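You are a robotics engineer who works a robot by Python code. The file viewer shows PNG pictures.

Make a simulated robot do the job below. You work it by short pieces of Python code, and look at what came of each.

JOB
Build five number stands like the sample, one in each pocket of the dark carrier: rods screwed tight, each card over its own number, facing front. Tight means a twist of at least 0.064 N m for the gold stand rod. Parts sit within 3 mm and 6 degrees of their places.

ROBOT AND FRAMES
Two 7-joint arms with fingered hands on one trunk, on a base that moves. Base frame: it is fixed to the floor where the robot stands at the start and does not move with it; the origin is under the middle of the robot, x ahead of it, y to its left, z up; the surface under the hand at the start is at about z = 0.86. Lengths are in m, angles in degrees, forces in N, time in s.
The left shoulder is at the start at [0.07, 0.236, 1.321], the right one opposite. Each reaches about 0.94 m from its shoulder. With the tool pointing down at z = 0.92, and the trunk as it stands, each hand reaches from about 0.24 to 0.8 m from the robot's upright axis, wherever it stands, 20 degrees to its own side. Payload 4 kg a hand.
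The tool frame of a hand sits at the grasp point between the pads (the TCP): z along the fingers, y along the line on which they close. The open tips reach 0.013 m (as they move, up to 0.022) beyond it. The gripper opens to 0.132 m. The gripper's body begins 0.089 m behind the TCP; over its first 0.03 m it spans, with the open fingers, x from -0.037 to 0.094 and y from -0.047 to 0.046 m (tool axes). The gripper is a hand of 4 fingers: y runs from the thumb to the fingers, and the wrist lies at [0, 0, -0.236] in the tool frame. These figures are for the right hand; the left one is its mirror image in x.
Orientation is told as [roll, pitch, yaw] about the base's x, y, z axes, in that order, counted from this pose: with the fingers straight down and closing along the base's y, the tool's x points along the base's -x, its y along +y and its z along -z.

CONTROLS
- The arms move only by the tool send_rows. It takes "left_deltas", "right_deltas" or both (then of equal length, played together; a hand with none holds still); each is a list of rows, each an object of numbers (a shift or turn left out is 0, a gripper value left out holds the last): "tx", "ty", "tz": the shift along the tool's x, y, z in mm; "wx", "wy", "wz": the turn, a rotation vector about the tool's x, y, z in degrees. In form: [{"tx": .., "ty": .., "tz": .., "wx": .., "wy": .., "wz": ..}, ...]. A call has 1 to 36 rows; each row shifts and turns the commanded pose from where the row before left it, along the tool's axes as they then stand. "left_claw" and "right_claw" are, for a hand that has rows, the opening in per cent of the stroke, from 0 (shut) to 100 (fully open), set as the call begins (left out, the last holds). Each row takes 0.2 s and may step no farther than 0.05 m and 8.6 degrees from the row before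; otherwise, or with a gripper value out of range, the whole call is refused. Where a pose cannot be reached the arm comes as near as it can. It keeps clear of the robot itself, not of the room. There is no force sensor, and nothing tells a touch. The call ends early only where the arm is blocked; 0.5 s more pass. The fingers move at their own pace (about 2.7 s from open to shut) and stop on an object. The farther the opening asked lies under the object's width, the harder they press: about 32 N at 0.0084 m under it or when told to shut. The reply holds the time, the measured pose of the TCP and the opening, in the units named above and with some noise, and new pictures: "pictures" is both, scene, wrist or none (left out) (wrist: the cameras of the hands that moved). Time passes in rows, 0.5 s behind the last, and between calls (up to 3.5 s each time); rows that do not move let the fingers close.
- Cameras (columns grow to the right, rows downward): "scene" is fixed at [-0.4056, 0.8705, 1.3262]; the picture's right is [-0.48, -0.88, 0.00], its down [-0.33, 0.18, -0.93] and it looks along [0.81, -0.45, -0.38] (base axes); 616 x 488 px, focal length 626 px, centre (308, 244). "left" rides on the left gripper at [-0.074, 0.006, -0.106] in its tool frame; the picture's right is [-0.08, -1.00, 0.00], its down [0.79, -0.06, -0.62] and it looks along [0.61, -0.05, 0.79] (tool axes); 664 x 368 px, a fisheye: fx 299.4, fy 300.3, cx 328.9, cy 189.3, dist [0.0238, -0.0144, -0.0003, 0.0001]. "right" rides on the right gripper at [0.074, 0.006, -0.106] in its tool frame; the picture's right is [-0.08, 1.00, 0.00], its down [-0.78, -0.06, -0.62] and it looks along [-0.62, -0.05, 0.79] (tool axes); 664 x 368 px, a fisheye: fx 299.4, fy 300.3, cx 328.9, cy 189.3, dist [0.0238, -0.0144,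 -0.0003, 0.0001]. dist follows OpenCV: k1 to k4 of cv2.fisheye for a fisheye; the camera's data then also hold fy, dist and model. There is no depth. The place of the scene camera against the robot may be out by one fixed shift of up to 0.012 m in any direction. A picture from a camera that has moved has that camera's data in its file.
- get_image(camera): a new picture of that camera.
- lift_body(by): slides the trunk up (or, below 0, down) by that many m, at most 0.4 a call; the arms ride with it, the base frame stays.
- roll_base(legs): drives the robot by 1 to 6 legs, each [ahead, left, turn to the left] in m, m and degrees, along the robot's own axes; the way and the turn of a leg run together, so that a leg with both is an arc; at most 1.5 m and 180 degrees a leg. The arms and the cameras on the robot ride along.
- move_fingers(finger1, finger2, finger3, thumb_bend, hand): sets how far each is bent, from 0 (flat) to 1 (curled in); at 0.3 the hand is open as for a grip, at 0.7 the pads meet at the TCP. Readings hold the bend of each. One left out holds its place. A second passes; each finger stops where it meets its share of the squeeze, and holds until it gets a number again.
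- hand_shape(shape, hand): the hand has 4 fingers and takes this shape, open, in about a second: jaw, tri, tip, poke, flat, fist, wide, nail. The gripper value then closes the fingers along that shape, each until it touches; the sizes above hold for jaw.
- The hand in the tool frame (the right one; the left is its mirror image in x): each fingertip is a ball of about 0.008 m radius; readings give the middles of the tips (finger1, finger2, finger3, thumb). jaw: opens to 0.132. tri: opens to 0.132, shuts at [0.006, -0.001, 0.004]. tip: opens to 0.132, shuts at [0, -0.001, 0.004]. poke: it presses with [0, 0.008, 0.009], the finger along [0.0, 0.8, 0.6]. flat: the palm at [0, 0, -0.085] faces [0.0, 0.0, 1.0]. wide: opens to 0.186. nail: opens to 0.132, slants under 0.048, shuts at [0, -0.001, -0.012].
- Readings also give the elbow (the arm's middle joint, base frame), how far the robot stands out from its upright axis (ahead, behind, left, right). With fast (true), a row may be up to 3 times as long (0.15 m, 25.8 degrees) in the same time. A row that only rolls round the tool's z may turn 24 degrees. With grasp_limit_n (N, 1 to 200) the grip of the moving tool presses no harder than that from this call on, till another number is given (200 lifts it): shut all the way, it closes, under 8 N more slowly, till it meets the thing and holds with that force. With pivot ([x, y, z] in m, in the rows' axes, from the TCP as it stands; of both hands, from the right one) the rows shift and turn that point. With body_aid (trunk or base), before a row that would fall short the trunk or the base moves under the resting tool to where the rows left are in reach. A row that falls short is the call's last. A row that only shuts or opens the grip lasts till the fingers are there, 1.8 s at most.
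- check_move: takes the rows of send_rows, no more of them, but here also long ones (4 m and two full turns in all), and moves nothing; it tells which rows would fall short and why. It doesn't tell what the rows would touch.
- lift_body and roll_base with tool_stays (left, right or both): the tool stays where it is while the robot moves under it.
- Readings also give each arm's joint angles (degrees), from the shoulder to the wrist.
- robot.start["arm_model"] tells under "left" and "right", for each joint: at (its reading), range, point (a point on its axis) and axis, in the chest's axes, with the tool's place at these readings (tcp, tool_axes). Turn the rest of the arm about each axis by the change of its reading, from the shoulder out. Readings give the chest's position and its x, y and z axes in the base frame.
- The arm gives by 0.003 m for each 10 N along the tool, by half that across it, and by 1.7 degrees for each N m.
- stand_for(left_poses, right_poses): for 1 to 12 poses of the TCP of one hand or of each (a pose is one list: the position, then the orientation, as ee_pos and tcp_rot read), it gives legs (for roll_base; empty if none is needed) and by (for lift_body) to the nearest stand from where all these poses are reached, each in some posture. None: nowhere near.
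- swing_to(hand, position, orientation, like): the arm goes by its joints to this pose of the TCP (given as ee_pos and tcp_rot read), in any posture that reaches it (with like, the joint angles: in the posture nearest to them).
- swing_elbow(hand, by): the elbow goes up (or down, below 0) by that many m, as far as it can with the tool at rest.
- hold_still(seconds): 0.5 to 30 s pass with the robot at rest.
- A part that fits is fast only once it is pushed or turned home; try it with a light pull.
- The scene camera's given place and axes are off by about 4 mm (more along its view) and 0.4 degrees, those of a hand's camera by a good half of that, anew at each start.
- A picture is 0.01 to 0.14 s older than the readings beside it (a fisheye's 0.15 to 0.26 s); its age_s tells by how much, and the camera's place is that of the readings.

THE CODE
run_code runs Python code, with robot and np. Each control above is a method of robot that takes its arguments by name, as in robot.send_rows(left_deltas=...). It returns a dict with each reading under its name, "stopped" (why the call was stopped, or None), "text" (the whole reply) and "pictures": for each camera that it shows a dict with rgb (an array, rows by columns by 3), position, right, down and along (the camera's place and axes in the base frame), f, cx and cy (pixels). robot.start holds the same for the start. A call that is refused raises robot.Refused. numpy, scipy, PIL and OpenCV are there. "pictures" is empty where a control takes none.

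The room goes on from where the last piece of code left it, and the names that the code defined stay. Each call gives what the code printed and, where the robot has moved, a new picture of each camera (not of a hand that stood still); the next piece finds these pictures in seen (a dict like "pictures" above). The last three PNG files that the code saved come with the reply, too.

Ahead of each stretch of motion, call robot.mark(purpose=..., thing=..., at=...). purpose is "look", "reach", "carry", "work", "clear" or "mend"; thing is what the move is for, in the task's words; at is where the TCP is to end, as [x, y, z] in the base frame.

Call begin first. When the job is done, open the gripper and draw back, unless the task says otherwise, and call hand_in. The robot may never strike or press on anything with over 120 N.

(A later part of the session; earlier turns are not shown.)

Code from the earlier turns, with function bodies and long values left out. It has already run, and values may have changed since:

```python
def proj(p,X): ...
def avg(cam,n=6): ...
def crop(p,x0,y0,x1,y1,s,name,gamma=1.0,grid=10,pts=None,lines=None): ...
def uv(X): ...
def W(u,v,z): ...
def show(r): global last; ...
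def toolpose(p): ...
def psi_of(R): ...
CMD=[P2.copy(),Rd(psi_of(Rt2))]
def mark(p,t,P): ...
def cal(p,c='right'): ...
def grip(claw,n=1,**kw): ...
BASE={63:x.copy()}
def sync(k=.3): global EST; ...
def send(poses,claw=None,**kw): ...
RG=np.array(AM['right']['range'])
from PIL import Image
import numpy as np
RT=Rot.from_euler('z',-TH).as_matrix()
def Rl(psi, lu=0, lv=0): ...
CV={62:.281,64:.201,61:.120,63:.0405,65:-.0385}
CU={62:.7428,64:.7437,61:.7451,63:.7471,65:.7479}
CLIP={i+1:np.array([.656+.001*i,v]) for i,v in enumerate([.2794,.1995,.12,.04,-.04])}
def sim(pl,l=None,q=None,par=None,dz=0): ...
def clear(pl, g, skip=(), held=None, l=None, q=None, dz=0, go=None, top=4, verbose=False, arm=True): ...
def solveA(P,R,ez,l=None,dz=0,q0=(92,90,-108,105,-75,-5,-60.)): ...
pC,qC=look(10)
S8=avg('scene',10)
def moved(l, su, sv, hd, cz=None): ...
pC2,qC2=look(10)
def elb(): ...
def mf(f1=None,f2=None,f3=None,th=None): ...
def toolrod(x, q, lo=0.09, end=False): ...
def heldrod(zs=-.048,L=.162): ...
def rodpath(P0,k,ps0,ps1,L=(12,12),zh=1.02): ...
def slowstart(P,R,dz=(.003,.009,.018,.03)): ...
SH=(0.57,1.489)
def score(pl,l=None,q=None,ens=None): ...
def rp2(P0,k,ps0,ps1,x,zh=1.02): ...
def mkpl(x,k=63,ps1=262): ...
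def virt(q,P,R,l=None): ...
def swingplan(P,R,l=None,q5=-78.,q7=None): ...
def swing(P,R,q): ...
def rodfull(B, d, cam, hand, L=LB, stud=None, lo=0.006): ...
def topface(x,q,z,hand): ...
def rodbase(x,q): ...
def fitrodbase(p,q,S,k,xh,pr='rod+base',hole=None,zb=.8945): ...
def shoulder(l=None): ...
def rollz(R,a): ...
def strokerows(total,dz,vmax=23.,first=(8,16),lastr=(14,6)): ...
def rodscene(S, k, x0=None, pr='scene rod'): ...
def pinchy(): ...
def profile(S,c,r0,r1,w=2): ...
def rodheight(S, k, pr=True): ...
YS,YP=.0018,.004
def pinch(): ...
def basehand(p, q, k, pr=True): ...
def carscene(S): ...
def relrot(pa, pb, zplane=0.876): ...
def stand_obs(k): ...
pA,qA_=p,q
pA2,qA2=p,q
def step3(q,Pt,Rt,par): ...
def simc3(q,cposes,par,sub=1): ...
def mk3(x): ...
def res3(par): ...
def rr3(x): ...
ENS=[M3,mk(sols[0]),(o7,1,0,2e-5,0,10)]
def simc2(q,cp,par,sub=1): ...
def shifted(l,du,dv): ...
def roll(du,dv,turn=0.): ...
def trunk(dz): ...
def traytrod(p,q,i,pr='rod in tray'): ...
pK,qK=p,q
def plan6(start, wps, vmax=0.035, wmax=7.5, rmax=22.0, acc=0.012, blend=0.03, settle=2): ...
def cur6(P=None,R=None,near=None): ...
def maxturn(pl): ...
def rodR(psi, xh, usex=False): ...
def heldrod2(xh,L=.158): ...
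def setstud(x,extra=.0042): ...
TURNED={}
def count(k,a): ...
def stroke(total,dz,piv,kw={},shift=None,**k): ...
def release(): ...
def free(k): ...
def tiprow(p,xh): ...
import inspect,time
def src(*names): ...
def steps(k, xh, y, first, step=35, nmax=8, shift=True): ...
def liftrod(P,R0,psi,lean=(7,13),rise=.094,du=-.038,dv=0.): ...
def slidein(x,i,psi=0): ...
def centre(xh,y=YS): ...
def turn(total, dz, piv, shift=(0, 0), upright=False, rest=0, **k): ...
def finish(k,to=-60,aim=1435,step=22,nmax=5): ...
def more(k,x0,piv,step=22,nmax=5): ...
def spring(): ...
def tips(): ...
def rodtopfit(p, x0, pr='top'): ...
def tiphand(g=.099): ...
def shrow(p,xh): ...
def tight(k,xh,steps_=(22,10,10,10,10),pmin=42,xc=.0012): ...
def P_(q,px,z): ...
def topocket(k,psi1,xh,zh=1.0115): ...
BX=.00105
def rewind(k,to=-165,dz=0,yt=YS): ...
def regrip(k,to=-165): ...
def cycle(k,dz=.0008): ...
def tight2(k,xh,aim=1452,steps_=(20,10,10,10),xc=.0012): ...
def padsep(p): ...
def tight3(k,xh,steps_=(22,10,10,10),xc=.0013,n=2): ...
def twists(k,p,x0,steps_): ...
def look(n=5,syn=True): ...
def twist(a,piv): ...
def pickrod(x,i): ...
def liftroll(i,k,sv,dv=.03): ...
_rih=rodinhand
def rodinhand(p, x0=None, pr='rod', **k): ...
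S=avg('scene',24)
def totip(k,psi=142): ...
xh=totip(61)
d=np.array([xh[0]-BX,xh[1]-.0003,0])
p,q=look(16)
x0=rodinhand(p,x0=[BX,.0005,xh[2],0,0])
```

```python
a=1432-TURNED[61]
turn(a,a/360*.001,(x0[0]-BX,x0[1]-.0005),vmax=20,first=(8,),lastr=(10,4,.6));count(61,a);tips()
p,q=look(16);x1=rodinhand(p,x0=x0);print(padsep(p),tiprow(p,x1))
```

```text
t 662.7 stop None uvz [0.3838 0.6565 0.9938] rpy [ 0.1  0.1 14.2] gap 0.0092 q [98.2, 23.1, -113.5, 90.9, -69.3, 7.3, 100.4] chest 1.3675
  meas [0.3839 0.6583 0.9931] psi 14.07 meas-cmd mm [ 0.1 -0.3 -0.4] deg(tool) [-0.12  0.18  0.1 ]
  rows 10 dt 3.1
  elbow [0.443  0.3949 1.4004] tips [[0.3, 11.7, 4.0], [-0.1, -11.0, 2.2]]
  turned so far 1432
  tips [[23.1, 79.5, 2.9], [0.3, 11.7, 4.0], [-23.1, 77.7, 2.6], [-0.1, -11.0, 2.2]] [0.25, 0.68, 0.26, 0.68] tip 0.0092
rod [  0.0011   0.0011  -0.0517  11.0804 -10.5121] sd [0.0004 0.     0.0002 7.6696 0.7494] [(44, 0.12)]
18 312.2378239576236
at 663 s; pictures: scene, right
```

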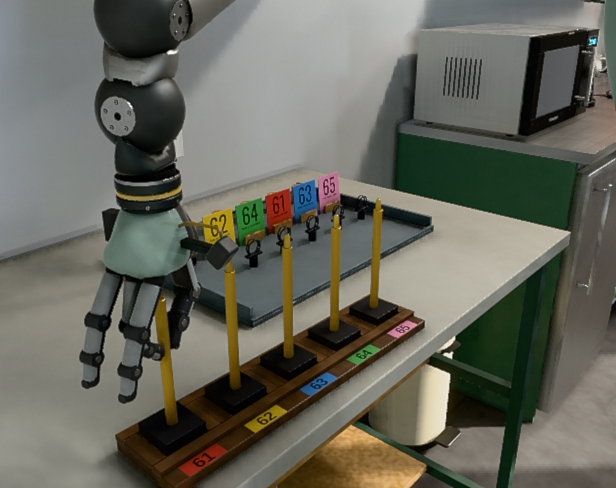

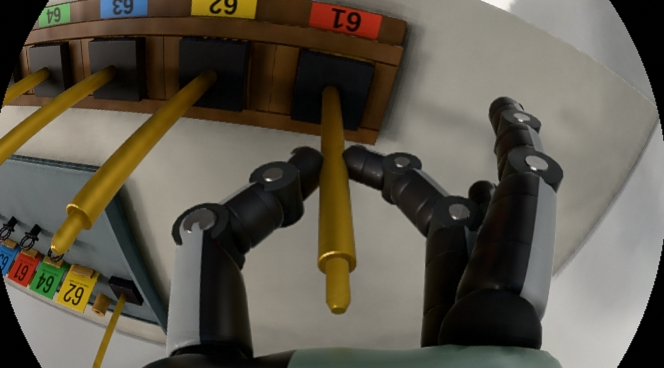

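```python
def twists(k,p,x0,steps_):
    PS=[p];r0=tiprow(p,x0);ok=False
    for step in steps_:
        if last['right_joint angles'][6]+step>171.5: break
        twist(step,(x0[0]-BX,x0[1]-.0005));count(k,step);p,q=look(16);x1=rodinhand(p,x0=x0);r1=tiprow(p,x1);PS.append(p);print('   tip row change',round(r1-r0,1),'x change',round(1000*(x1[0]-x0[0]),1),'gap',last['right_finger_gap'],'pad gap px',padsep(p),last['right_bend'])
        if abs(r1-r0)>2.5 or x1[0]>.003: ok=True;break
    if ok:
        mark('clear','stand rod',CMD[0]);grip(24,n=1);p2,q=look(16);relrot(p,p2)
    Image.fromarray(np.hstack([crop(p,300,135,370,330,3,None,gamma=.8) for p in PS])).save('a.png');return ok
print(twists(61,p,x1,(22,12,12,12,11)))
```

```text
t 664.2 stop None uvz [0.3838 0.6564 0.9953] rpy [ 0.2  0.1 -7.6] gap 0.0092 q [98.4, 23.2, -113.1, 91.1, -69.7, 7.3, 122.4] chest 1.3637
  meas [0.3828 0.6582 0.9945] psi -7.71 meas-cmd mm [-0.8 -0.   1. ] deg(tool) [-0.03  0.24 -0.13]
  rows 7 dt 1.5
  turned so far 1454
rod [ 0.0013  0.0011 -0.0519  8.5388 -6.0058] sd [0.0004 0.     0.0002 7.2041 0.799 ] [(44, 0.14)]
   tip row change 0.3 x change 0.2 gap 0.0092 pad gap px 18 [0.25, 0.68, 0.26, 0.68]
t 665.8 stop None uvz [0.3844 0.6566 0.9951] rpy [  0.3   0.2 -19.4] gap 0.0092 q [97.9, 23.5, -112.1, 91.0, -70.5, 6.7, 133.9] chest 1.3638
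  meas [0.3842 0.6573 0.9945] psi -19.66 meas-cmd mm [ 0.8 -0.6  0.6] deg(tool) [-0.16  0.01 -0.13]
  rows 6 dt 1.6
  turned so far 1466
rod [  0.0011   0.001   -0.0521  10.9827 -12.102 ] sd [0.0004 0.     0.0002 7.2407 0.7586] [(43, 0.13)]
   tip row change 1.6 x change -0.0 gap 0.0092 pad gap px 17 [0.25, 0.68, 0.26, 0.68]
t 667.7 stop None uvz [0.384  0.6565 0.9948] rpy [  0.2   0.1 -31.4] gap 0.0095 q [96.5, 23.9, -110.0, 90.7, -72.1, 5.4, 145.2] chest 1.3639
  meas [0.3844 0.6575 0.993 ] psi -31.52 meas-cmd mm [ 0.8 -0.2 -1.1] deg(tool) [-0.14 -0.02 -0.19]
  rows 6 dt 1.9
  turned so far 1478
rod [ 0.0026  0.0011 -0.0521  2.9115 -9.9905] sd [0.0004 0.     0.0002 7.3112 0.7504] [(45, 0.14)]
   tip row change -1.8 x change 1.4 gap 0.0095 pad gap px 20 [0.25, 0.68, 0.26, 0.68]
t 669.3 stop None uvz [0.3834 0.6588 0.9938] rpy [  0.4   0.  -43.6] gap 0.0 q [95.0, 23.9, -108.2, 90.0, -73.6, 4.2, 156.7] chest 1.3658
  meas [0.3837 0.6583 0.9949] psi -43.68 meas-cmd mm [0.1 0.8 0.9] deg(tool) [-0.04 -0.1   0.04]
  rows 6 dt 1.6
  turned so far 1490
rod [ -0.0008   0.001   -0.0532 -28.1522  -4.7398] sd [ 0.0012  0.0001  0.0011 24.6954  1.597 ] [(13, 0.34)]
   tip row change -13.4 x change -1.9 gap 0.0 pad gap px 6 [0.03, 0.7, 0.02, 0.7]
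t 670.5 stop None uvz [0.3831 0.6591 0.9936] rpy [  0.4   0.  -43.6] gap 0.0315 q [95.0, 23.9, -108.2, 90.0, -73.6, 4.2, 156.7] chest 1.3658
  meas [0.3834 0.6587 0.9946] psi -43.66 meas-cmd mm [-0.2  0.9  0.5] deg(tool) [-0.   -0.06  0.02]
  rows 1 dt 1.2
  hand turned [-0.009 -0.    -0.034] shifted [ 0.63 -0.03  0.15] n 171 res 0.101
True
at 671 s; pictures: scene, right, a.png
```

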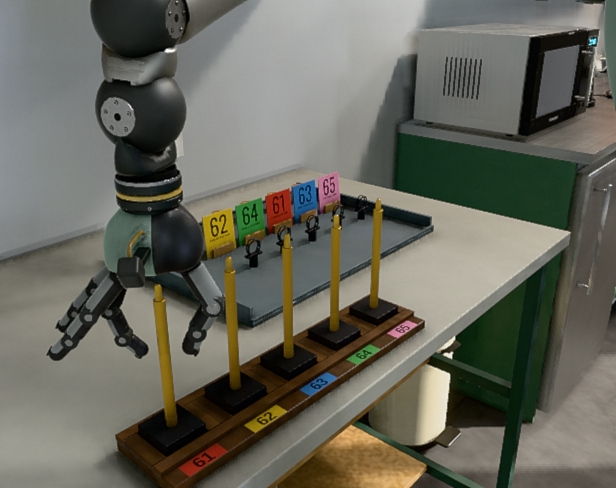

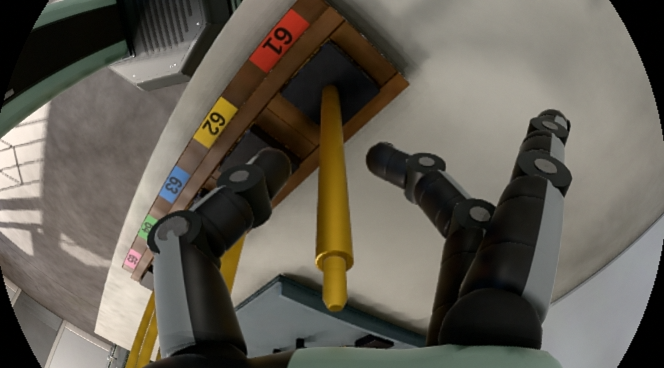

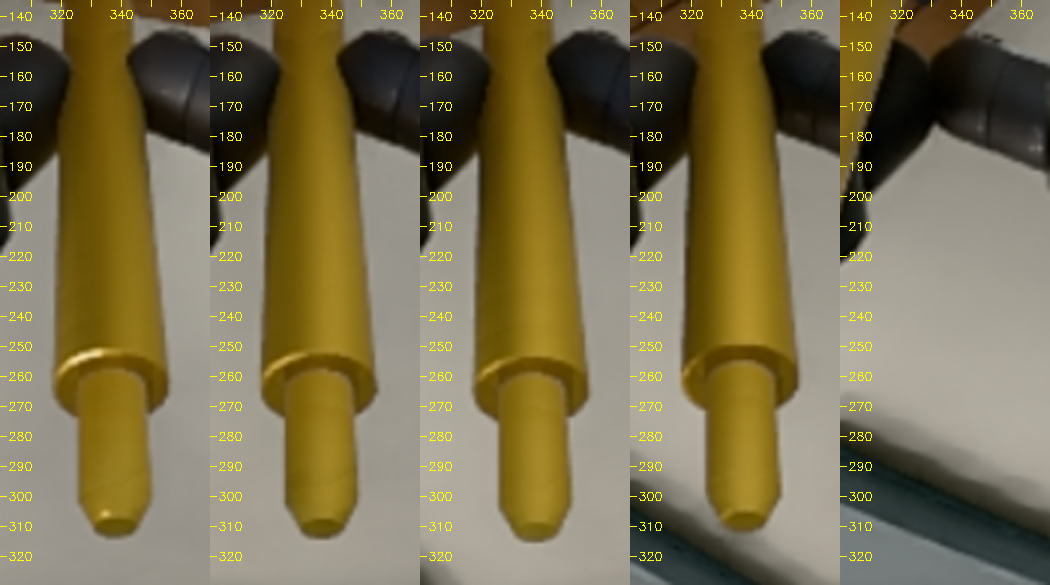

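```python
stand_obs(61)
for i in range(3):
    r=robot.check_move(right_deltas=[{'tz':0.0}]);print([k for k in r],r['text'][:200])
r=robot.get_image(camera='right');print([k for k in r])
A=np.array([psi_of(toolpose(robot.get_image(camera='right')['pictures']['right'])[1]) for i in range(8)]);print(A)
S=avg('scene',16);rodheight(S,61);p,q=look(16);xh=rodinhand(p,x0=[BX,.0004,-.051,0,0])
```

```text
['stopped', 'text', 'every row is in reach', 'right fingertips at the last pose, as now bent (base frame)', 'pictures'] every row is in reach
right fingertips at the last pose, as now bent (base frame): [[0.157, 0.848, 1.002], [0.148, 0.771, 0.988], [0.2, 0.833, 1.006], [0.128, 0.725, 0.99]]
['stopped', 'text', 'every row is in reach', 'right fingertips at the last pose, as now bent (base frame)', 'pictures'] every row is in reach
right fingertips at the last pose, as now bent (base frame): [[0.157, 0.848, 1.002], [0.148, 0.771, 0.988], [0.2, 0.833, 1.006], [0.128, 0.725, 0.99]]
['stopped', 'text', 'every row is in reach', 'right fingertips at the last pose, as now bent (base frame)', 'pictures'] every row is in reach
right fingertips at the last pose, as now bent (base frame): [[0.157, 0.848, 1.002], [0.148, 0.771, 0.988], [0.2, 0.833, 1.006], [0.128, 0.725, 0.99]]
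['stopped', 'text', 'taken', 'pictures']
[-43.6603 -43.6603 -43.6603 -43.6603 -43.6603 -43.6603 -43.6603 -43.6603]
  base [ 0.3835  0.6605 -0.8409] tip row 284.08 -> gap 0.43 | foot row 425.22 -> gap 2.5 col off 0.1
rod [ 0.0007  0.0005 -0.051  -4.1034 -6.1859] sd [0.0003 0.     0.0002 7.3864 0.7823] [(57, 0.15)]
at 671 s; pictures: scene
```

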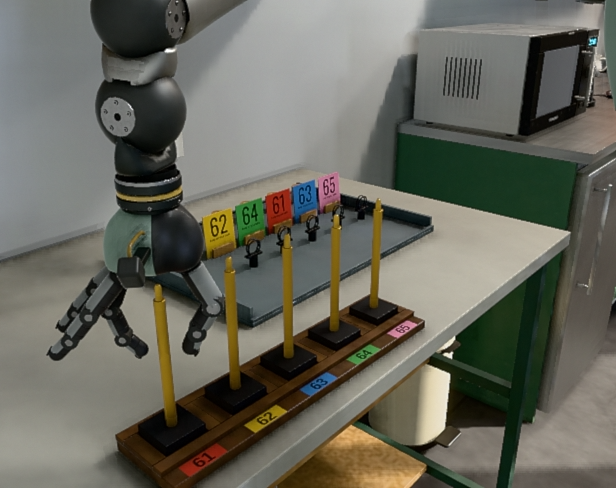

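```python
mark('work','stand rod',CMD[0])
turn(-36,0,(0,.0004),shift=(float(xh[0]-BX),float(xh[1]-.0004)),upright=True,vmax=16,first=(6,),lastr=(6,1.5,.2))
p,q=look(24);xh=rodinhand(p,x0=[BX,.0004,-.051,0,0])
d=np.array([xh[0]-BX,xh[1]-.0003,0])
if np.linalg.norm(d)>.0005: send([(CMD[0]+CMD[1]@d,CMD[1].copy())])
def squeeze(n=2):
    grip(0,n=n,grasp_limit_n=200);tips()
    for i in range(3):
        if min(last['right_bend'][0],last['right_bend'][2])>=.23: break
        show(robot.hold_still(seconds=.8));tips()
squeeze();pa,q=look(24,False);xa=rodinhand(pa,x0=[BX,.0005,xh[2],0,0]);print(padsep(pa));la=last
```

```text
t 671.8 stop None uvz [0.3836 0.6564 0.9937] rpy [ 0.  -0.3 -7.8] gap 0.0306 q [98.4, 22.9, -113.2, 91.1, -70.0, 7.1, 122.7] chest 1.3635
  meas [0.3832 0.6568 0.9941] psi -7.67 meas-cmd mm [-0.9 -1.1 -0.1] deg(tool) [ 0.1  -0.35  0.03]
  rows 6 dt 1.3
  elbow [0.4454 0.3931 1.4033] tips [[0.0, 24.3, 6.0], [0.6, -24.7, 4.0]]
rod [ 0.0005  0.0015 -0.0499 13.0388 -2.4482] sd [0.0003 0.     0.0002 7.2991 0.7239] [(58, 0.12)]
t 672.5 stop None uvz [0.3841 0.6591 0.9942] rpy [-0.  -0.2 -8. ] gap 0.0306 q [98.4, 22.8, -113.2, 90.7, -70.0, 7.2, 122.6] chest 1.3635
  meas [0.3845 0.659  0.9948] psi -8.05 meas-cmd mm [-0.1  0.4  0.7] deg(tool) [ 0.03 -0.1   0.38]
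  rows 1 dt 0.7
t 674.6 stop None uvz [0.3846 0.6577 0.9926] rpy [ 0.  -0.3 -7.9] gap 0.0072 q [98.3, 22.8, -113.2, 90.8, -69.9, 7.1, 122.7] chest 1.3635
  meas [0.3832 0.6594 0.9936] psi -8.1 meas-cmd mm [-1.4  0.8 -0.4] deg(tool) [-0.03 -0.09  0.43]
  rows 2 dt 2.1
  tips [[22.6, 86.7, -0.4], [0.5, 10.9, 4.6], [-22.8, 88.5, -0.4], [-0.5, -11.9, 2.6]] [0.17, 0.69, 0.16, 0.68] tip 0.0072
t 675.4 stop None uvz [0.3847 0.6578 0.9926] rpy [ 0.  -0.3 -7.9] gap 0.0072 q [98.3, 22.8, -113.2, 90.8, -69.9, 7.1, 122.7] chest 1.3635
  tips [[22.8, 81.8, 2.3], [0.5, 10.9, 4.6], [-22.9, 78.4, 3.4], [-0.5, -11.9, 2.6]] [0.23, 0.69, 0.26, 0.68] tip 0.0072
rod [ 0.0019 -0.0001 -0.0509  9.5522 -8.3715] sd [0.0004 0.     0.0002 7.3297 0.8288] [(45, 0.13)]
19
at 675 s; pictures: scene, right
```

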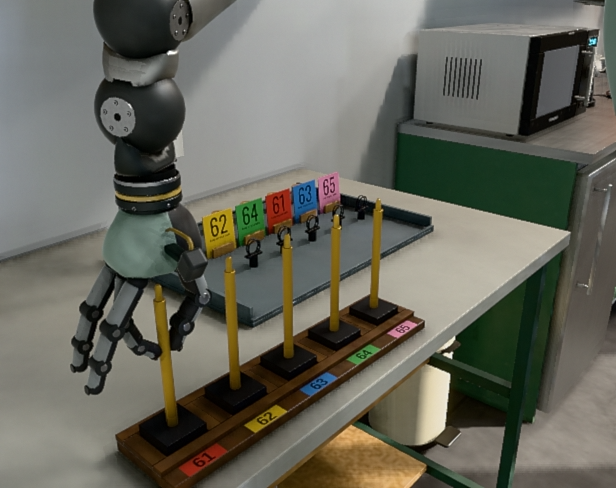

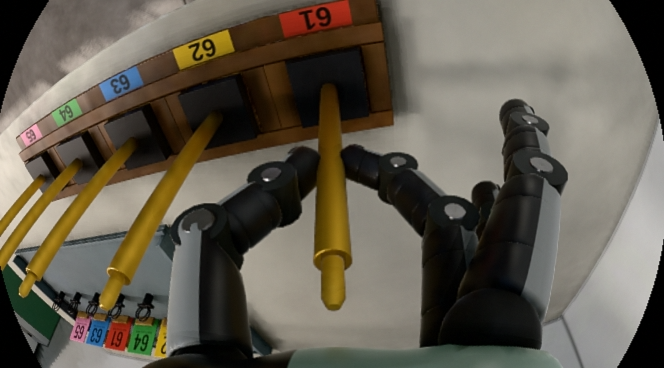

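```python
R0=CMD[1].copy();send([(CMD[0].copy(),rollz(R0,t)) for t in(3,7,9.3,9.9,9.99,10)])
pb,q=look(32,False);xb=rodinhand(pb,x0=xa);lb=last;print('tip row change',tiprow(pb,xb)-tiprow(pa,xa))
grip(20,n=1);pc,q=look(32,False);r=relrot(pb,pc);xc_=rodinhand(pc,x0=xa)
print(la['right_joint angles'],lb['right_joint angles'],last['right_joint angles'])
for p_ in(pa,pb,pc): basehand(p_,cal(p_),61)
```

```text
t 676.6 stop None uvz [0.3842 0.6599 0.9938] rpy [  0.2   0.  -17.4] gap 0.0072 q [98.0, 23.0, -112.6, 90.5, -70.4, 7.0, 131.8] chest 1.3641
  meas [0.3852 0.6596 0.9932] psi -17.49 meas-cmd mm [ 0.6  1.  -0.9] deg(tool) [-0.04  0.05 -0.17]
  rows 6 dt 1.2
rod [ 0.0018 -0.0002 -0.0511 14.8886 -8.5167] sd [0.0004 0.     0.0002 7.4895 0.8158] [(44, 0.13)]
tip row change 1.3223366593099968
t 678.3 stop None uvz [0.384  0.6598 0.9941] rpy [ -0.   -0.2 -17.5] gap 0.0274 q [98.0, 22.9, -112.6, 90.4, -70.6, 7.1, 131.9] chest 1.3641
  meas [0.3844 0.6592 0.9933] psi -17.62 meas-cmd mm [-0.2  0.6 -0.7] deg(tool) [ 0.05 -0.01 -0.04]
  rows 1 dt 1.7
  hand turned [ 0.102 -0.038  0.119] shifted [ 0.27 -0.07 -0.25] n 207 res 0.064
rod [ 0.0017 -0.0007 -0.0503 10.305  -1.2987] sd [0.0003 0.     0.0002 6.7457 0.8209] [(58, 0.15)]
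[98.3, 22.8, -113.2, 90.8, -69.9, 7.1, 122.7] [98.0, 23.0, -112.6, 90.5, -70.4, 7.0, 131.8] [98.0, 22.9, -112.6, 90.4, -70.6, 7.1, 131.9]
  hand: base [ 0.3863  0.6588 -0.6501  0.897 ] carrier [ 0.3807  0.4792  0.8764 -0.9982] hand psi - carrier -6.74 base - carrier 0.35
  hand: base [ 0.3834  0.6591 -2.5378  0.8952] carrier [ 0.382   0.4791  0.8759 -0.8291] hand psi - carrier -6.91 base - carrier -1.71
  hand: base [ 0.3828  0.6588 -2.2029  0.8957] carrier [ 0.3815  0.4787  0.8758 -0.8949] hand psi - carrier -6.84 base - carrier -1.31
at 678 s; pictures: scene, right
```

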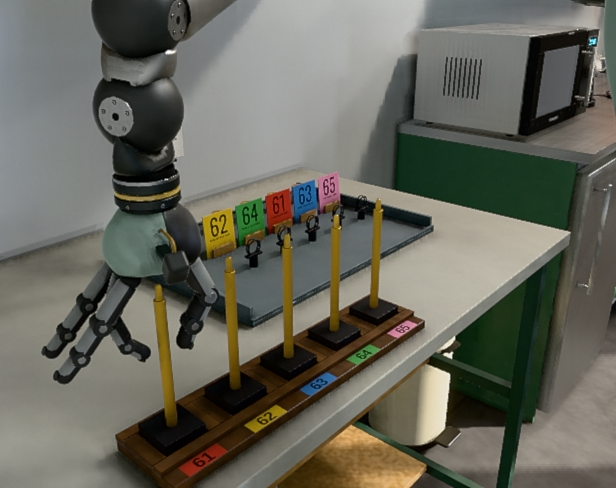

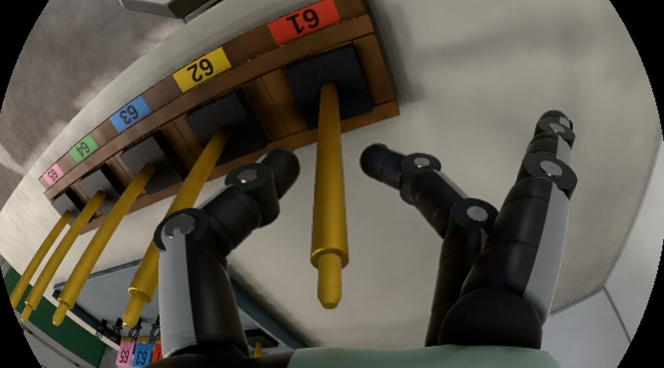

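```python
C=uv(EST[0]+EST[1]@[xc_[0]-BX,xc_[1],0]);sync();s=cur6(near=0)
t=np.array([s[0],s[1]])+(RT@CMD[1]@[xc_[0]-BX,xc_[1],0])[:2];t2=t+[.3819-.3835,.5699-.6605];print(t,t2)
mark('mend','stand rod',W(*t2,.994))
pl=plan6(s,[(t[0],t[1],.994,84,0,0),(t[0]-.0004,t[1]-.025,.994,89,0,0),(t2[0],t2[1]+.02,.994,93,0,0),(*t2,.994,104,0,0)],vmax=.026,blend=.004,rmax=21)
clear([tuple(CMD)]+pl,.031,held=tiphand(),go=.132,top=4)
send(pl,24,fast=True);p,q=look(24);xh=rodinhand(p,x0=[BX,.0004,-.0505,0,0])
```

```text
[0.3836 0.6585] [0.382  0.5679]
  model0: err 0 margin 14 (j5) elbow z 1.399..1.448 end [0.465 0.328 1.445] [ 109   33 -127  111  -60    6   17] dq 5
  model1: err 0 margin 13 (j5) elbow z 1.399..1.441 end [0.466 0.326 1.441] [ 108   33 -125  111  -61    5   17] dq 5
  gaps: R62 7 (thumb at [0.382 0.568 0.994]); R61 8 (thumb at [0.384 0.658 0.994]); P62 18 (palm at [0.382 0.568 0.994]); P61 18 (palm at [0.384 0.658 0.994]); shelf 61 (arm at [0.382 0.568 0.994])
t 681.2 stop None uvz [0.3818 0.5675 0.9936] rpy [  0.4   0.1 103.7] gap 0.0295 q [108.4, 32.3, -126.9, 110.3, -59.8, 6.0, 17.8] chest 1.3672
  meas [0.3815 0.5688 0.9922] psi 103.62 meas-cmd mm [-0.6  0.9 -1.8] deg(tool) [-0.32  0.09  0.38]
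  rows 13 dt 2.9
rod [ 0.0011 -0.0014 -0.051  15.5349 -5.128 ] sd [0.0003 0.     0.0003 8.1282 0.9167] [(58, 0.16)]
at 681 s; pictures: scene, right
```

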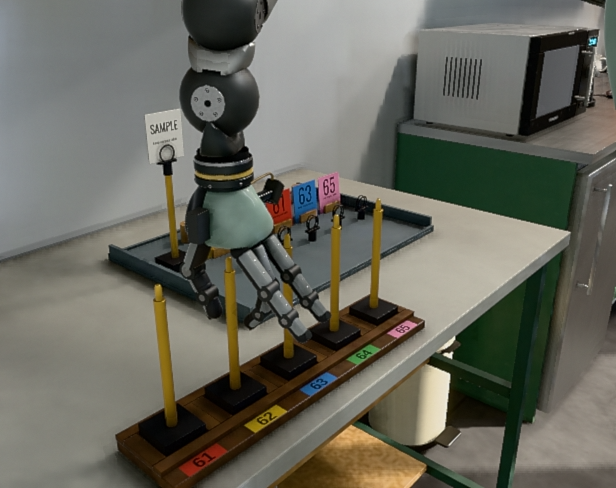

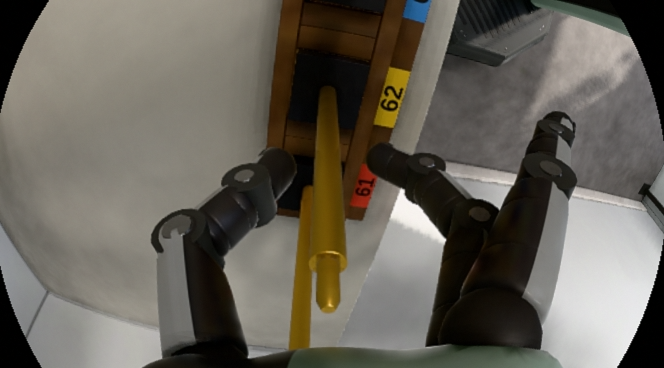

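```python
d=np.array([xh[0]-BX,xh[1]-.0003,0]);send([(CMD[0]+CMD[1]@d,CMD[1].copy())])
squeeze();pa,q=look(24,False);xa=rodinhand(pa,x0=[BX,.0005,xh[2],0,0]);print(padsep(pa));la=last
R0=CMD[1].copy();send([(CMD[0].copy(),rollz(R0,t)) for t in(4,10,14.8,15.85,15.99,16)])
pb,q=look(32,False);xb=rodinhand(pb,x0=xa);lb=last;print('tip row change',tiprow(pb,xb)-tiprow(pa,xa))
mark('clear','stand rod',CMD[0]);grip(24,n=1);pc,q=look(32,False);r=relrot(pb,pc);xc_=rodinhand(pc,x0=xa)
print(la['right_joint angles'],lb['right_joint angles'],last['right_joint angles'])
```

```text
t 681.7 stop None uvz [0.3821 0.5676 0.9936] rpy [  0.4   0.1 103.7] gap 0.0295 q [108.5, 32.4, -126.9, 110.2, -59.8, 6.1, 17.6] chest 1.3672
  meas [0.3828 0.5694 0.9947] psi 103.57 meas-cmd mm [-0.8  1.   1. ] deg(tool) [-0.09  0.11  0.33]
  rows 1 dt 0.5
t 683.6 stop None uvz [0.3823 0.5672 0.9926] rpy [  0.4   0.  103.7] gap 0.0071 q [108.4, 32.4, -127.0, 110.1, -59.7, 6.1, 17.6] chest 1.3672
  meas [0.3836 0.5684 0.9917] psi 103.6 meas-cmd mm [ 0.   0.1 -1.9] deg(tool) [-0.33  0.07  0.3 ]
  rows 2 dt 1.9
  tips [[22.6, 88.3, -1.2], [0.1, 10.5, 4.7], [-23.4, 85.8, 0.1], [-0.6, -11.0, 3.2]] [0.16, 0.69, 0.18, 0.68] tip 0.0071
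t 684.4 stop None uvz [0.3825 0.5674 0.9926] rpy [  0.4   0.  103.7] gap 0.0071 q [108.4, 32.4, -127.0, 110.1, -59.7, 6.1, 17.6] chest 1.3672
  tips [[23.2, 79.2, 3.6], [0.1, 10.5, 4.7], [-23.1, 77.6, 4.3], [-0.6, -11.0, 3.2]] [0.25, 0.69, 0.26, 0.68] tip 0.0071
rod [  0.0003   0.0003  -0.0502  13.6106 -15.9271] sd [0.0005 0.     0.0004 9.9428 0.8511] [(39, 0.15)]
16
t 685.7 stop None uvz [0.3839 0.5674 0.9939] rpy [ 0.1 -0.1 88.2] gap 0.0071 q [107.0, 33.6, -124.6, 110.2, -61.7, 4.9, 32.5] chest 1.3672
  meas [0.3832 0.5681 0.9936] psi 88.05 meas-cmd mm [-0.4 -0.2 -0.1] deg(tool) [-0.08 -0.15 -0.15]
  rows 6 dt 1.3
rod [ 0.0004  0.0004 -0.0519 21.2975 -7.2125] sd [0.0004 0.     0.0002 7.7384 0.8503] [(43, 0.17)]
tip row change 19.41186350179248
t 687.4 stop None uvz [0.3828 0.5681 0.994 ] rpy [-0.1 -0.1 88. ] gap 0.031 q [107.1, 33.6, -124.6, 110.3, -61.8, 4.9, 32.7] chest 1.3672
  meas [0.3837 0.5686 0.994 ] psi 87.87 meas-cmd mm [0.1 0.2 0.3] deg(tool) [ 0.17 -0.1   0.02]
  rows 1 dt 1.7
  hand turned [ 0.243 -0.152  0.325] shifted [ 0.46 -0.77 -1.21] n 57 res 0.125
rod [-0.0001  0.0009 -0.0494 31.3613  1.5779] sd [0.0004 0.     0.0004 8.4526 0.9694] [(56, 0.17)]
[108.4, 32.4, -127.0, 110.1, -59.7, 6.1, 17.6] [107.0, 33.6, -124.6, 110.2, -61.7, 4.9, 32.5] [107.1, 33.6, -124.6, 110.3, -61.8, 4.9, 32.7]
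at 687 s; pictures: scene, right
```

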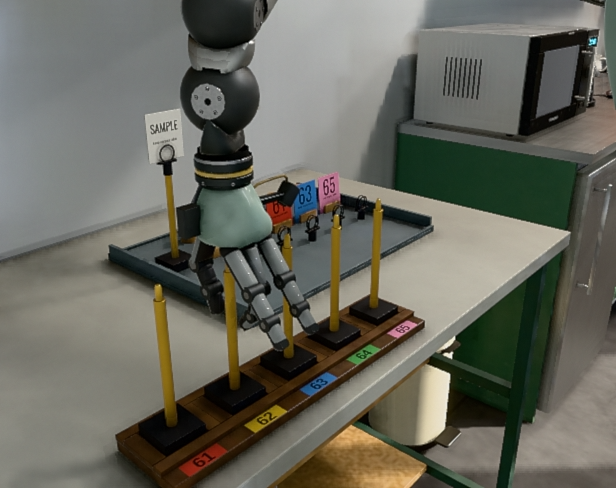

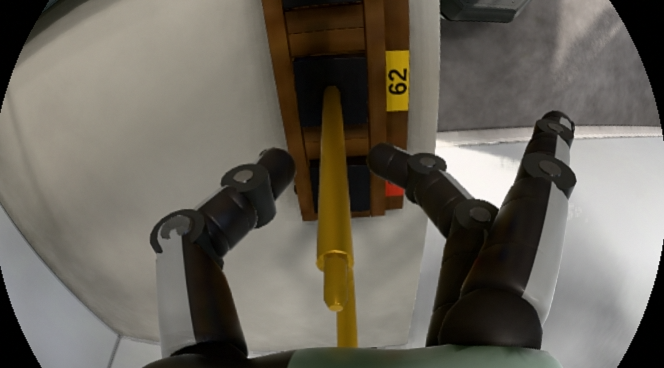

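```python
print(CLIP)
def cl(p,q,X,w=34,s=7,g=.5):
    c=proj(q,X);return crop(p,c[0]-w,c[1]-w,c[0]+w,c[1]+w,s,None,gamma=g)
ims=[]
for n,(p,q) in dict(C=(pC,qC),C2=(pC2,qC2),A=(pA,qA_),A2=(pA2,qA2),K=(pK,qK)).items():
    o=uv(np.array(q['position']));best=None
    for i in range(1,6):
        X=W(*CLIP[i][:2],.897);c=proj(q,X);d=np.linalg.norm(X-q['position'])
        if 45<c[0]<620 and 45<c[1]<320 and not p['mask'][int(c[1]),int(c[0])] and(best is None or d<best[0]): best=(d,i,X)
    if best: print(n,np.round(o,3),best[:2]);ims.append(cl(p,q,best[2],w=44,s=6))
h=min(a.shape[0] for a in ims);w=min(a.shape[1] for a in ims);ims=[a[:h,:w] for a in ims]
while len(ims)%3: ims.append(0*ims[0])
Image.fromarray(np.vstack([np.hstack(ims[i:i+3]) for i in range(0,len(ims),3)])).save('a.png')
S=avg('scene',32);qs=cal(S,'scene');Image.fromarray(np.hstack([cl(S,qs,W(.7597,.371,1.07),w=30,s=10,g=.7),cl(S8,cal(S8,'scene'),W(.657,.279,.897),w=30,s=10,g=.7)])).save('b.png')
```

```text
{1: array([0.656 , 0.2794]), 2: array([0.657 , 0.1995]), 3: array([0.658, 0.12 ]), 4: array([0.659, 0.04 ]), 5: array([ 0.66, -0.04])}
C [0.73  0.261 1.106] (np.float64(0.22234578067819818), 1)
C2 [0.76  0.104 1.106] (np.float64(0.23254377290043693), 3)
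at 687 s; pictures: a.png, b.png
```

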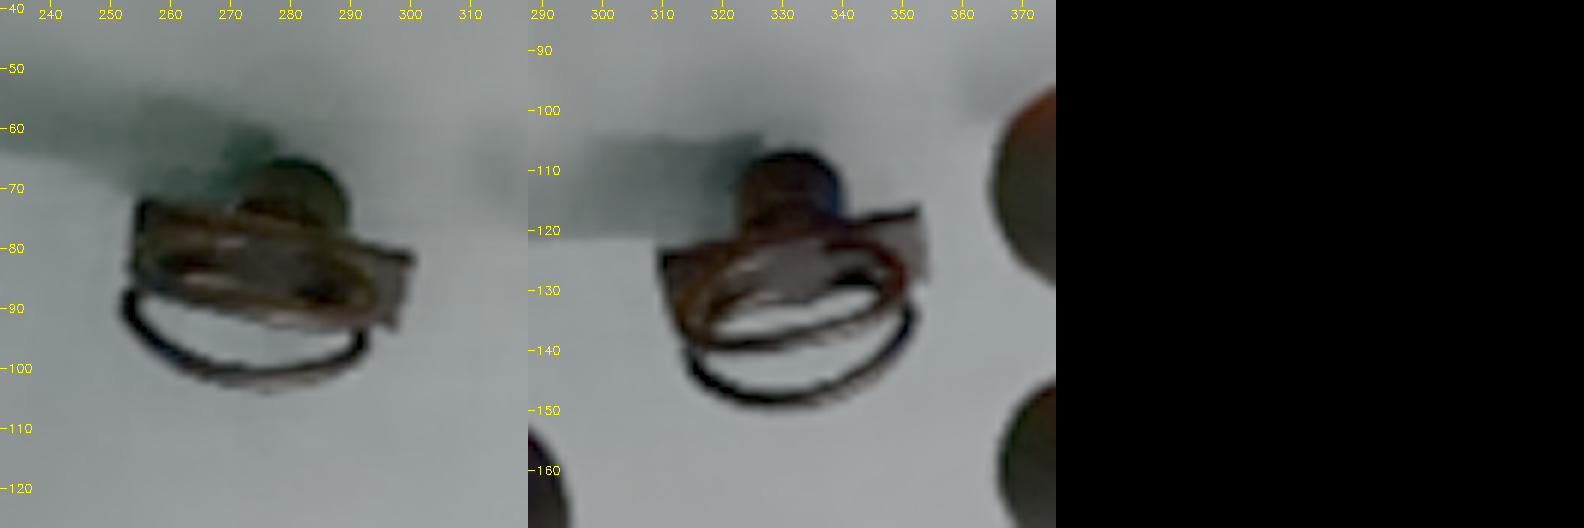

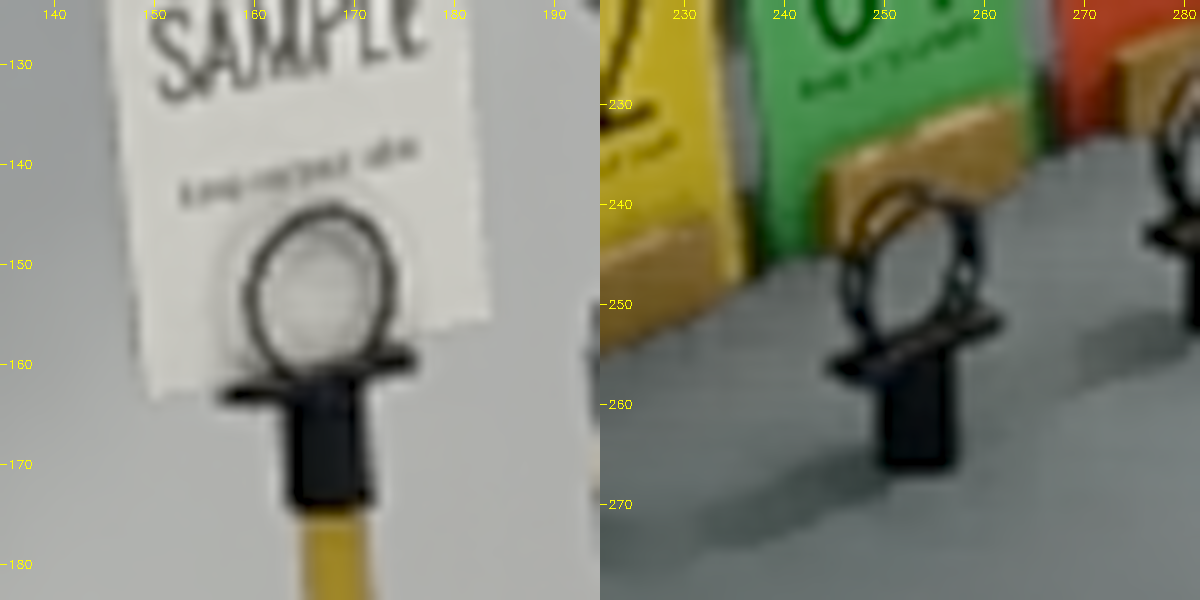

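```python
import itertools
PIN={k:np.array(BASE[k][:2]) for k in range(61,66)}
def trip_clip(i,k,lv,start):
    c=CLIP[i];b=PIN[k]
    a=plan6(start,[(start[0]+.02,start[1],start[2]+.012,90,0,lv),(c[0]-.03,c[1]+.02,.99,90,0,lv),(*c,.94,90,0,lv),(*c,.887,90,0,lv)],vmax=.04,blend=.03)
    s=np.r_[c,.887,90,0,lv]
    b_=plan6(s,[(*c,.94,90,0,lv),(b[0]+.08,b[1]-.03,1.09,90,0,lv),(*b,1.095,90,0,lv),(*b,1.06,90,0,lv)],vmax=.04,blend=.03)
    e=np.r_[b,1.12,90,0,lv]
    return a+b_+plan6(np.r_[b,1.06,90,0,lv],[tuple(e)],settle=0),e
def trip_card(k,lv,start):
    c=np.array([CU[k],CV[k]]);b=PIN[k]
    a=plan6(start,[(start[0]+.05,start[1],start[2],90,0,lv),(c[0]-.02,c[1]+.01,1.0,90,0,lv),(*c,.97,90,0,lv),(*c,.937,90,0,lv)],vmax=.04,blend=.03)
    s=np.r_[c,.937,90,0,lv]
    b_=plan6(s,[(*c,.97,90,0,lv),(c[0]-.03,c[1],1.01,90,0,lv),(b[0]+.08,b[1]-.03,1.16,90,0,lv),(*b,1.175,90,0,lv),(*b,1.137,90,0,lv)],vmax=.04,blend=.03)
    e=np.r_[b,1.175,90,0,lv]
    return a+b_+plan6(np.r_[b,1.137,90,0,lv],[tuple(e)],settle=0),e
def evalseq(su,sv,hd,cz,lv,what,par=0):
    l=moved(last,su,sv,hd,cz);st=np.r_[.5,.35,1.0,90,0,lv];P,R=W(*st[:3]),Rl(*st[3:])
    q=solveA(P,R,cz+.03,l,q0=(100,55,-120,110,-70,0,0));l=dict(l);
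    pl=[]
    for j in what:
        a,st=(trip_clip(j[0],j[1],lv,st) if isinstance(j,tuple) else trip_card(j,lv,st));pl+=a
    Q,err,PT=sim(pl,l,q,ENS[par]);mg=np.minimum(Q-RG[:,0],RG[:,1]-Q);E=PT[:,3]
    gap=(np.hypot(np.maximum(SH[0]-E[:,0],0),np.maximum(SH[1]-E[:,2],0))-.053).min()
    return dict(err=round(1000*err.max(),1),mg=np.round(mg.min(0)).astype(int).tolist(),dq=round(np.abs(np.diff(Q[:,:6],axis=0)).max()),q2=(round(Q[:,1].min()),round(Q[:,1].max())),gap=round(1000*gap),ez=(round(E[:,2].min(),2),round(E[:,2].max(),2)))
t0=time.time()
clips=[(1,61),(2,62),(3,63),(4,64),(5,65)]
for su,sv,hd,cz,lv in[(.145,.10,25,1.37,0),(.145,.10,25,1.42,0),(.145,.10,35,1.42,0),(.145,.10,25,1.37,15),(.145,.10,35,1.40,15),(.145,.05,30,1.40,15),(.145,.1,47,1.37,15)]:
    print((su,sv,hd,cz,lv),evalseq(su,sv,hd,cz,lv,clips),round(time.time()-t0))
```

```text
(0.145, 0.1, 25, 1.37, 0) {'err': np.float64(0.1), 'mg': [46, 2, 10, 5, 7, 80, 115], 'dq': 8, 'q2': (-21, 74), 'gap': 38, 'ez': (np.float64(1.34), np.float64(1.52))} 1
(0.145, 0.1, 25, 1.42, 0) {'err': np.float64(0.1), 'mg': [55, 1, 13, 6, 8, 88, 116], 'dq': 8, 'q2': (-22, 72), 'gap': 27, 'ez': (np.float64(1.36), np.float64(1.53))} 1
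(0.145, 0.1, 35, 1.42, 0) {'err': np.float64(0.1), 'mg': [51, 11, 12, 7, 8, 86, 116], 'dq': 8, 'q2': (-12, 84), 'gap': 28, 'ez': (np.float64(1.37), np.float64(1.53))} 2
(0.145, 0.1, 25, 1.37, 15) {'err': np.float64(13.2), 'mg': [61, 19, 30, 0, 3, 90, 106], 'dq': 9, 'q2': (-4, 85), 'gap': 38, 'ez': (np.float64(1.33), np.float64(1.46))} 2
(0.145, 0.1, 35, 1.4, 15) {'err': np.float64(6.5), 'mg': [65, 29, 22, 0, 8, 87, 108], 'dq': 9, 'q2': (6, 94), 'gap': 32, 'ez': (np.float64(1.35), np.float64(1.46))} 3
(0.145, 0.05, 30, 1.4, 15) {'err': np.float64(0.0), 'mg': [67, 14, 24, 5, 13, 93, 113], 'dq': 8, 'q2': (-9, 84), 'gap': 32, 'ez': (np.float64(1.34), np.float64(1.46))} 3
(0.145, 0.1, 47, 1.37, 15) {'err': np.float64(9.8), 'mg': [52, 40, 20, 0, 2, 87, 106], 'dq': 9, 'q2': (18, 107), 'gap': 40, 'ez': (np.float64(1.34), np.float64(1.45))} 4
at 687 s; pictures: none, as the robot has not moved
```

```python
cards=[61,62,63,64,65]
for su,sv,hd,cz,lv in[(.14,.08,33,1.42,0),(.14,.08,33,1.45,0),(.14,.06,33,1.43,0),(.14,.06,33,1.43,8)]:
    for par in range(3): print((su,sv,hd,cz,lv),'clips',evalseq(su,sv,hd,cz,lv,clips,par))
    for par in range(3): print((su,sv,hd,cz,lv),'cards',evalseq(su,sv,hd,cz,lv,cards,par))
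```

```text
(0.14, 0.08, 33, 1.42, 0) clips {'err': np.float64(0.2), 'mg': [53, 3, 12, 10, 9, 80, 119], 'dq': 10, 'q2': (-20, 79), 'gap': 32, 'ez': (np.float64(1.36), np.float64(1.53))}
(0.14, 0.08, 33, 1.42, 0) clips {'err': np.float64(0.0), 'mg': [54, 3, 19, 10, 10, 79, 116], 'dq': 9, 'q2': (-20, 80), 'gap': 33, 'ez': (np.float64(1.36), np.float64(1.54))}
(0.14, 0.08, 33, 1.42, 0) clips {'err': np.float64(0.1), 'mg': [56, 3, 21, 10, 9, 80, 117], 'dq': 9, 'q2': (-20, 80), 'gap': 32, 'ez': (np.float64(1.36), np.float64(1.53))}
(0.14, 0.08, 33, 1.42, 0) cards {'err': np.float64(1.5), 'mg': [44, 3, 8, 9, 5, 68, 108], 'dq': 16, 'q2': (-20, 73), 'gap': 33, 'ez': (np.float64(1.34), np.float64(1.57))}
(0.14, 0.08, 33, 1.42, 0) cards {'err': np.float64(0.1), 'mg': [43, 3, 8, 9, 8, 67, 106], 'dq': 14, 'q2': (-20, 73), 'gap': 32, 'ez': (np.float64(1.34), np.float64(1.58))}
(0.14, 0.08, 33, 1.42, 0) cards {'err': np.float64(0.6), 'mg': [45, 2, 8, 9, 7, 70, 105], 'dq': 15, 'q2': (-21, 72), 'gap': 32, 'ez': (np.float64(1.33), np.float64(1.56))}
(0.14, 0.08, 33, 1.45, 0) clips {'err': np.float64(0.2), 'mg': [60, 2, 14, 11, 10, 84, 120], 'dq': 10, 'q2': (-21, 77), 'gap': 29, 'ez': (np.float64(1.37), np.float64(1.53))}
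(0.14, 0.08, 33, 1.45, 0) clips {'err': np.float64(0.0), 'mg': [60, 2, 17, 11, 11, 82, 117], 'dq': 9, 'q2': (-21, 78), 'gap': 29, 'ez': (np.float64(1.37), np.float64(1.55))}
(0.14, 0.08, 33, 1.45, 0) clips {'err': np.float64(0.1), 'mg': [60, 2, 15, 11, 12, 82, 118], 'dq': 9, 'q2': (-21, 78), 'gap': 29, 'ez': (np.float64(1.38), np.float64(1.54))}
(0.14, 0.08, 33, 1.45, 0) cards {'err': np.float64(4.8), 'mg': [50, 3, 0, 9, 5, 66, 109], 'dq': 23, 'q2': (-20, 73), 'gap': 29, 'ez': (np.float64(1.33), np.float64(1.57))}
(0.14, 0.08, 33, 1.45, 0) cards {'err': np.float64(1.2), 'mg': [49, 3, 1, 9, 9, 67, 107], 'dq': 16, 'q2': (-20, 73), 'gap': 29, 'ez': (np.float64(1.34), np.float64(1.58))}
(0.14, 0.08, 33, 1.45, 0) cards {'err': np.float64(1.9), 'mg': [52, 3, 1, 9, 9, 68, 106], 'dq': 16, 'q2': (-20, 72), 'gap': 29, 'ez': (np.float64(1.34), np.float64(1.57))}
(0.14, 0.06, 33, 1.43, 0) clips {'err': np.float64(62.2), 'mg': [57, 0, 3, 13, 8, 64, 121], 'dq': 33, 'q2': (-23, 76), 'gap': 31, 'ez': (np.float64(1.36), np.float64(1.53))}
(0.14, 0.06, 33, 1.43, 0) clips {'err': np.float64(65.9), 'mg': [57, 0, 8, 13, 7, 65, 119], 'dq': 13, 'q2': (-23, 77), 'gap': 31, 'ez': (np.float64(1.36), np.float64(1.54))}
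(0.14, 0.06, 33, 1.43, 0) clips {'err': np.float64(9.7), 'mg': [58, 0, 11, 13, 11, 68, 119], 'dq': 10, 'q2': (-23, 77), 'gap': 31, 'ez': (np.float64(1.36), np.float64(1.54))}
(0.14, 0.06, 33, 1.43, 0) cards {'err': np.float64(28.0), 'mg': [48, 0, 0, 11, 4, 56, 111], 'dq': 26, 'q2': (-23, 71), 'gap': 31, 'ez': (np.float64(1.32), np.float64(1.57))}
(0.14, 0.06, 33, 1.43, 0) cards {'err': np.float64(59.3), 'mg': [46, 0, 1, 12, 9, 56, 109], 'dq': 16, 'q2': (-23, 71), 'gap': 31, 'ez': (np.float64(1.32), np.float64(1.58))}
(0.14, 0.06, 33, 1.43, 0) cards {'err': np.float64(7.5), 'mg': [49, 0, 1, 12, 9, 59, 108], 'dq': 18, 'q2': (-23, 70), 'gap': 31, 'ez': (np.float64(1.33), np.float64(1.57))}
(0.14, 0.06, 33, 1.43, 8) clips {'err': np.float64(0.1), 'mg': [64, 10, 19, 9, 12, 95, 117], 'dq': 8, 'q2': (-13, 82), 'gap': 31, 'ez': (np.float64(1.37), np.float64(1.5))}
(0.14, 0.06, 33, 1.43, 8) clips {'err': np.float64(0.0), 'mg': [61, 10, 21, 9, 12, 92, 115], 'dq': 8, 'q2': (-13, 82), 'gap': 31, 'ez': (np.float64(1.36), np.float64(1.52))}
(0.14, 0.06, 33, 1.43, 8) clips {'err': np.float64(0.0), 'mg': [62, 10, 19, 9, 14, 90, 116], 'dq': 8, 'q2': (-13, 82), 'gap': 31, 'ez': (np.float64(1.37), np.float64(1.52))}
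(0.14, 0.06, 33, 1.43, 8) cards {'err': np.float64(0.4), 'mg': [53, 11, 15, 7, 9, 76, 108], 'dq': 13, 'q2': (-12, 77), 'gap': 31, 'ez': (np.float64(1.35), np.float64(1.54))}
(0.14, 0.06, 33, 1.43, 8) cards {'err': np.float64(0.0), 'mg': [51, 10, 16, 7, 10, 76, 106], 'dq': 13, 'q2': (-13, 77), 'gap': 32, 'ez': (np.float64(1.35), np.float64(1.56))}
(0.14, 0.06, 33, 1.43, 8) cards {'err': np.float64(0.1), 'mg': [54, 10, 17, 7, 11, 77, 104], 'dq': 14, 'q2': (-13, 76), 'gap': 31, 'ez': (np.float64(1.34), np.float64(1.55))}
at 687 s; pictures: none, as the robot has not moved
```

```python
def short(d): return f"err {d['err']} mg {d['mg']} dq {d['dq']} q2 {d['q2']} gap {d['gap']} ez {float(d['ez'][0])},{float(d['ez'][1])}"
for cz in(1.37,1.42):
  for sv,what in[(.224,clips[:2]),(.224,clips[:3]),(.0,clips[2:]),(.03,clips[2:]),(.0,[65,64,63]),(.03,[65,63,64]),(.17,[62,61]),(.1,[62,61])]:
    for par in(0,2): print(cz,sv,what,short(evalseq(.141,sv,46.7,cz,0,what,par)))
for what in(clips,cards):
    for par in(0,2): print('D',short(evalseq(.14,.09,39,1.42,0,what,par)))
```

```text
1.37 0.224 [(1, 61), (2, 62)] err 0.0 mg [44, 46, 9, 27, 7, 91, 128] dq 8 q2 (23, 85) gap 43 ez 1.36,1.51
1.37 0.224 [(1, 61), (2, 62)] err 0.0 mg [50, 45, 12, 27, 7, 90, 129] dq 8 q2 (22, 86) gap 42 ez 1.36,1.52
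1.37 0.224 [(1, 61), (2, 62), (3, 63)] err 12.1 mg [37, 46, 7, 15, 0, 91, 117] dq 18 q2 (23, 95) gap 42 ez 1.35,1.51
1.37 0.224 [(1, 61), (2, 62), (3, 63)] err 147.1 mg [16, 45, 0, 15, 0, 90, 117] dq 32 q2 (22, 96) gap 42 ez 1.35,1.52
1.37 0.0 [(3, 63), (4, 64), (5, 65)] err 0.0 mg [42, 38, 8, 21, 5, 88, 126] dq 8 q2 (15, 88) gap 43 ez 1.35,1.51
1.37 0.0 [(3, 63), (4, 64), (5, 65)] err 0.0 mg [48, 38, 15, 21, 5, 88, 126] dq 7 q2 (15, 88) gap 43 ez 1.34,1.51
1.37 0.03 [(3, 63), (4, 64), (5, 65)] err 0.0 mg [39, 43, 8, 16, 2, 90, 122] dq 8 q2 (20, 92) gap 43 ez 1.35,1.51
1.37 0.03 [(3, 63), (4, 64), (5, 65)] err 0.0 mg [41, 43, 10, 16, 2, 91, 122] dq 9 q2 (20, 92) gap 42 ez 1.34,1.51
1.37 0.0 [65, 64, 63] err 0.3 mg [36, 36, 9, 21, 1, 80, 115] dq 13 q2 (13, 79) gap 42 ez 1.33,1.55
1.37 0.0 [65, 64, 63] err 0.1 mg [34, 37, 2, 21, 6, 81, 112] dq 13 q2 (14, 77) gap 43 ez 1.33,1.55
1.37 0.03 [65, 63, 64] err 1.1 mg [31, 41, 6, 16, 0, 82, 111] dq 11 q2 (18, 82) gap 42 ez 1.35,1.55
1.37 0.03 [65, 63, 64] err 0.3 mg [29, 41, 0, 16, 2, 84, 109] dq 13 q2 (18, 80) gap 43 ez 1.34,1.55
1.37 0.17 [62, 61] err 0.1 mg [40, 35, 8, 32, 4, 81, 114] dq 12 q2 (12, 78) gap 42 ez 1.35,1.55
1.37 0.17 [62, 61] err 0.0 mg [44, 35, 6, 32, 4, 83, 115] dq 12 q2 (12, 76) gap 43 ez 1.35,1.54
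1.37 0.1 [62, 61] err 0.2 mg [45, 20, 9, 32, 7, 72, 122] dq 13 q2 (-3, 70) gap 43 ez 1.34,1.54
1.37 0.1 [62, 61] err 0.0 mg [49, 20, 13, 29, 7, 74, 121] dq 14 q2 (-3, 69) gap 42 ez 1.33,1.53
1.42 0.224 [(1, 61), (2, 62)] err 0.0 mg [55, 46, 11, 30, 9, 98, 130] dq 8 q2 (23, 83) gap 33 ez 1.38,1.52
1.42 0.224 [(1, 61), (2, 62)] err 0.0 mg [54, 44, 7, 30, 13, 94, 130] dq 8 q2 (21, 83) gap 32 ez 1.39,1.54
1.42 0.224 [(1, 61), (2, 62), (3, 63)] err 0.0 mg [49, 46, 10, 16, 7, 98, 120] dq 9 q2 (23, 94) gap 32 ez 1.38,1.52
1.42 0.224 [(1, 61), (2, 62), (3, 63)] err 0.0 mg [54, 44, 7, 16, 8, 94, 120] dq 9 q2 (21, 93) gap 32 ez 1.39,1.54
1.42 0.0 [(3, 63), (4, 64), (5, 65)] err 0.0 mg [53, 38, 11, 22, 8, 95, 128] dq 8 q2 (15, 85) gap 32 ez 1.38,1.52
1.42 0.0 [(3, 63), (4, 64), (5, 65)] err 0.0 mg [56, 37, 18, 22, 11, 92, 127] dq 7 q2 (14, 85) gap 32 ez 1.38,1.53
1.42 0.03 [(3, 63), (4, 64), (5, 65)] err 0.0 mg [51, 43, 11, 17, 7, 97, 125] dq 8 q2 (20, 89) gap 32 ez 1.38,1.52
1.42 0.03 [(3, 63), (4, 64), (5, 65)] err 0.0 mg [55, 42, 18, 17, 9, 95, 124] dq 7 q2 (19, 89) gap 32 ez 1.38,1.53
1.42 0.0 [65, 64, 63] err 1.4 mg [44, 38, 9, 19, 4, 72, 118] dq 16 q2 (15, 78) gap 32 ez 1.34,1.57
1.42 0.0 [65, 64, 63] err 0.4 mg [44, 38, 9, 15, 9, 71, 119] dq 16 q2 (15, 77) gap 32 ez 1.33,1.56
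1.42 0.03 [65, 63, 64] err 0.3 mg [41, 43, 9, 16, 2, 80, 114] dq 13 q2 (20, 82) gap 32 ez 1.35,1.56
1.42 0.03 [65, 63, 64] err 0.1 mg [40, 42, 7, 16, 7, 81, 115] dq 14 q2 (19, 81) gap 32 ez 1.35,1.56
1.42 0.17 [62, 61] err 0.1 mg [48, 36, 10, 35, 8, 87, 117] dq 12 q2 (13, 76) gap 32 ez 1.37,1.56
1.42 0.17 [62, 61] err 0.0 mg [50, 36, 12, 35, 9, 85, 117] dq 12 q2 (13, 76) gap 33 ez 1.38,1.57
1.42 0.1 [62, 61] err 0.4 mg [53, 22, 10, 24, 7, 79, 124] dq 14 q2 (-1, 68) gap 32 ez 1.35,1.55
1.42 0.1 [62, 61] err 0.1 mg [54, 22, 16, 23, 11, 79, 123] dq 14 q2 (-1, 68) gap 32 ez 1.35,1.56
D err 0.1 mg [50, 12, 11, 9, 7, 83, 117] dq 9 q2 (-11, 87) gap 32 ez 1.36,1.53
D err 0.0 mg [53, 12, 18, 9, 9, 81, 117] dq 8 q2 (-11, 87) gap 33 ez 1.37,1.53
D err 0.7 mg [40, 11, 9, 7, 2, 72, 107] dq 14 q2 (-12, 81) gap 33 ez 1.34,1.57
D err 0.2 mg [37, 11, 4, 7, 8, 75, 109] dq 14 q2 (-12, 79) gap 33 ez 1.33,1.56
at 687 s; pictures: none, as the robot has not moved
```

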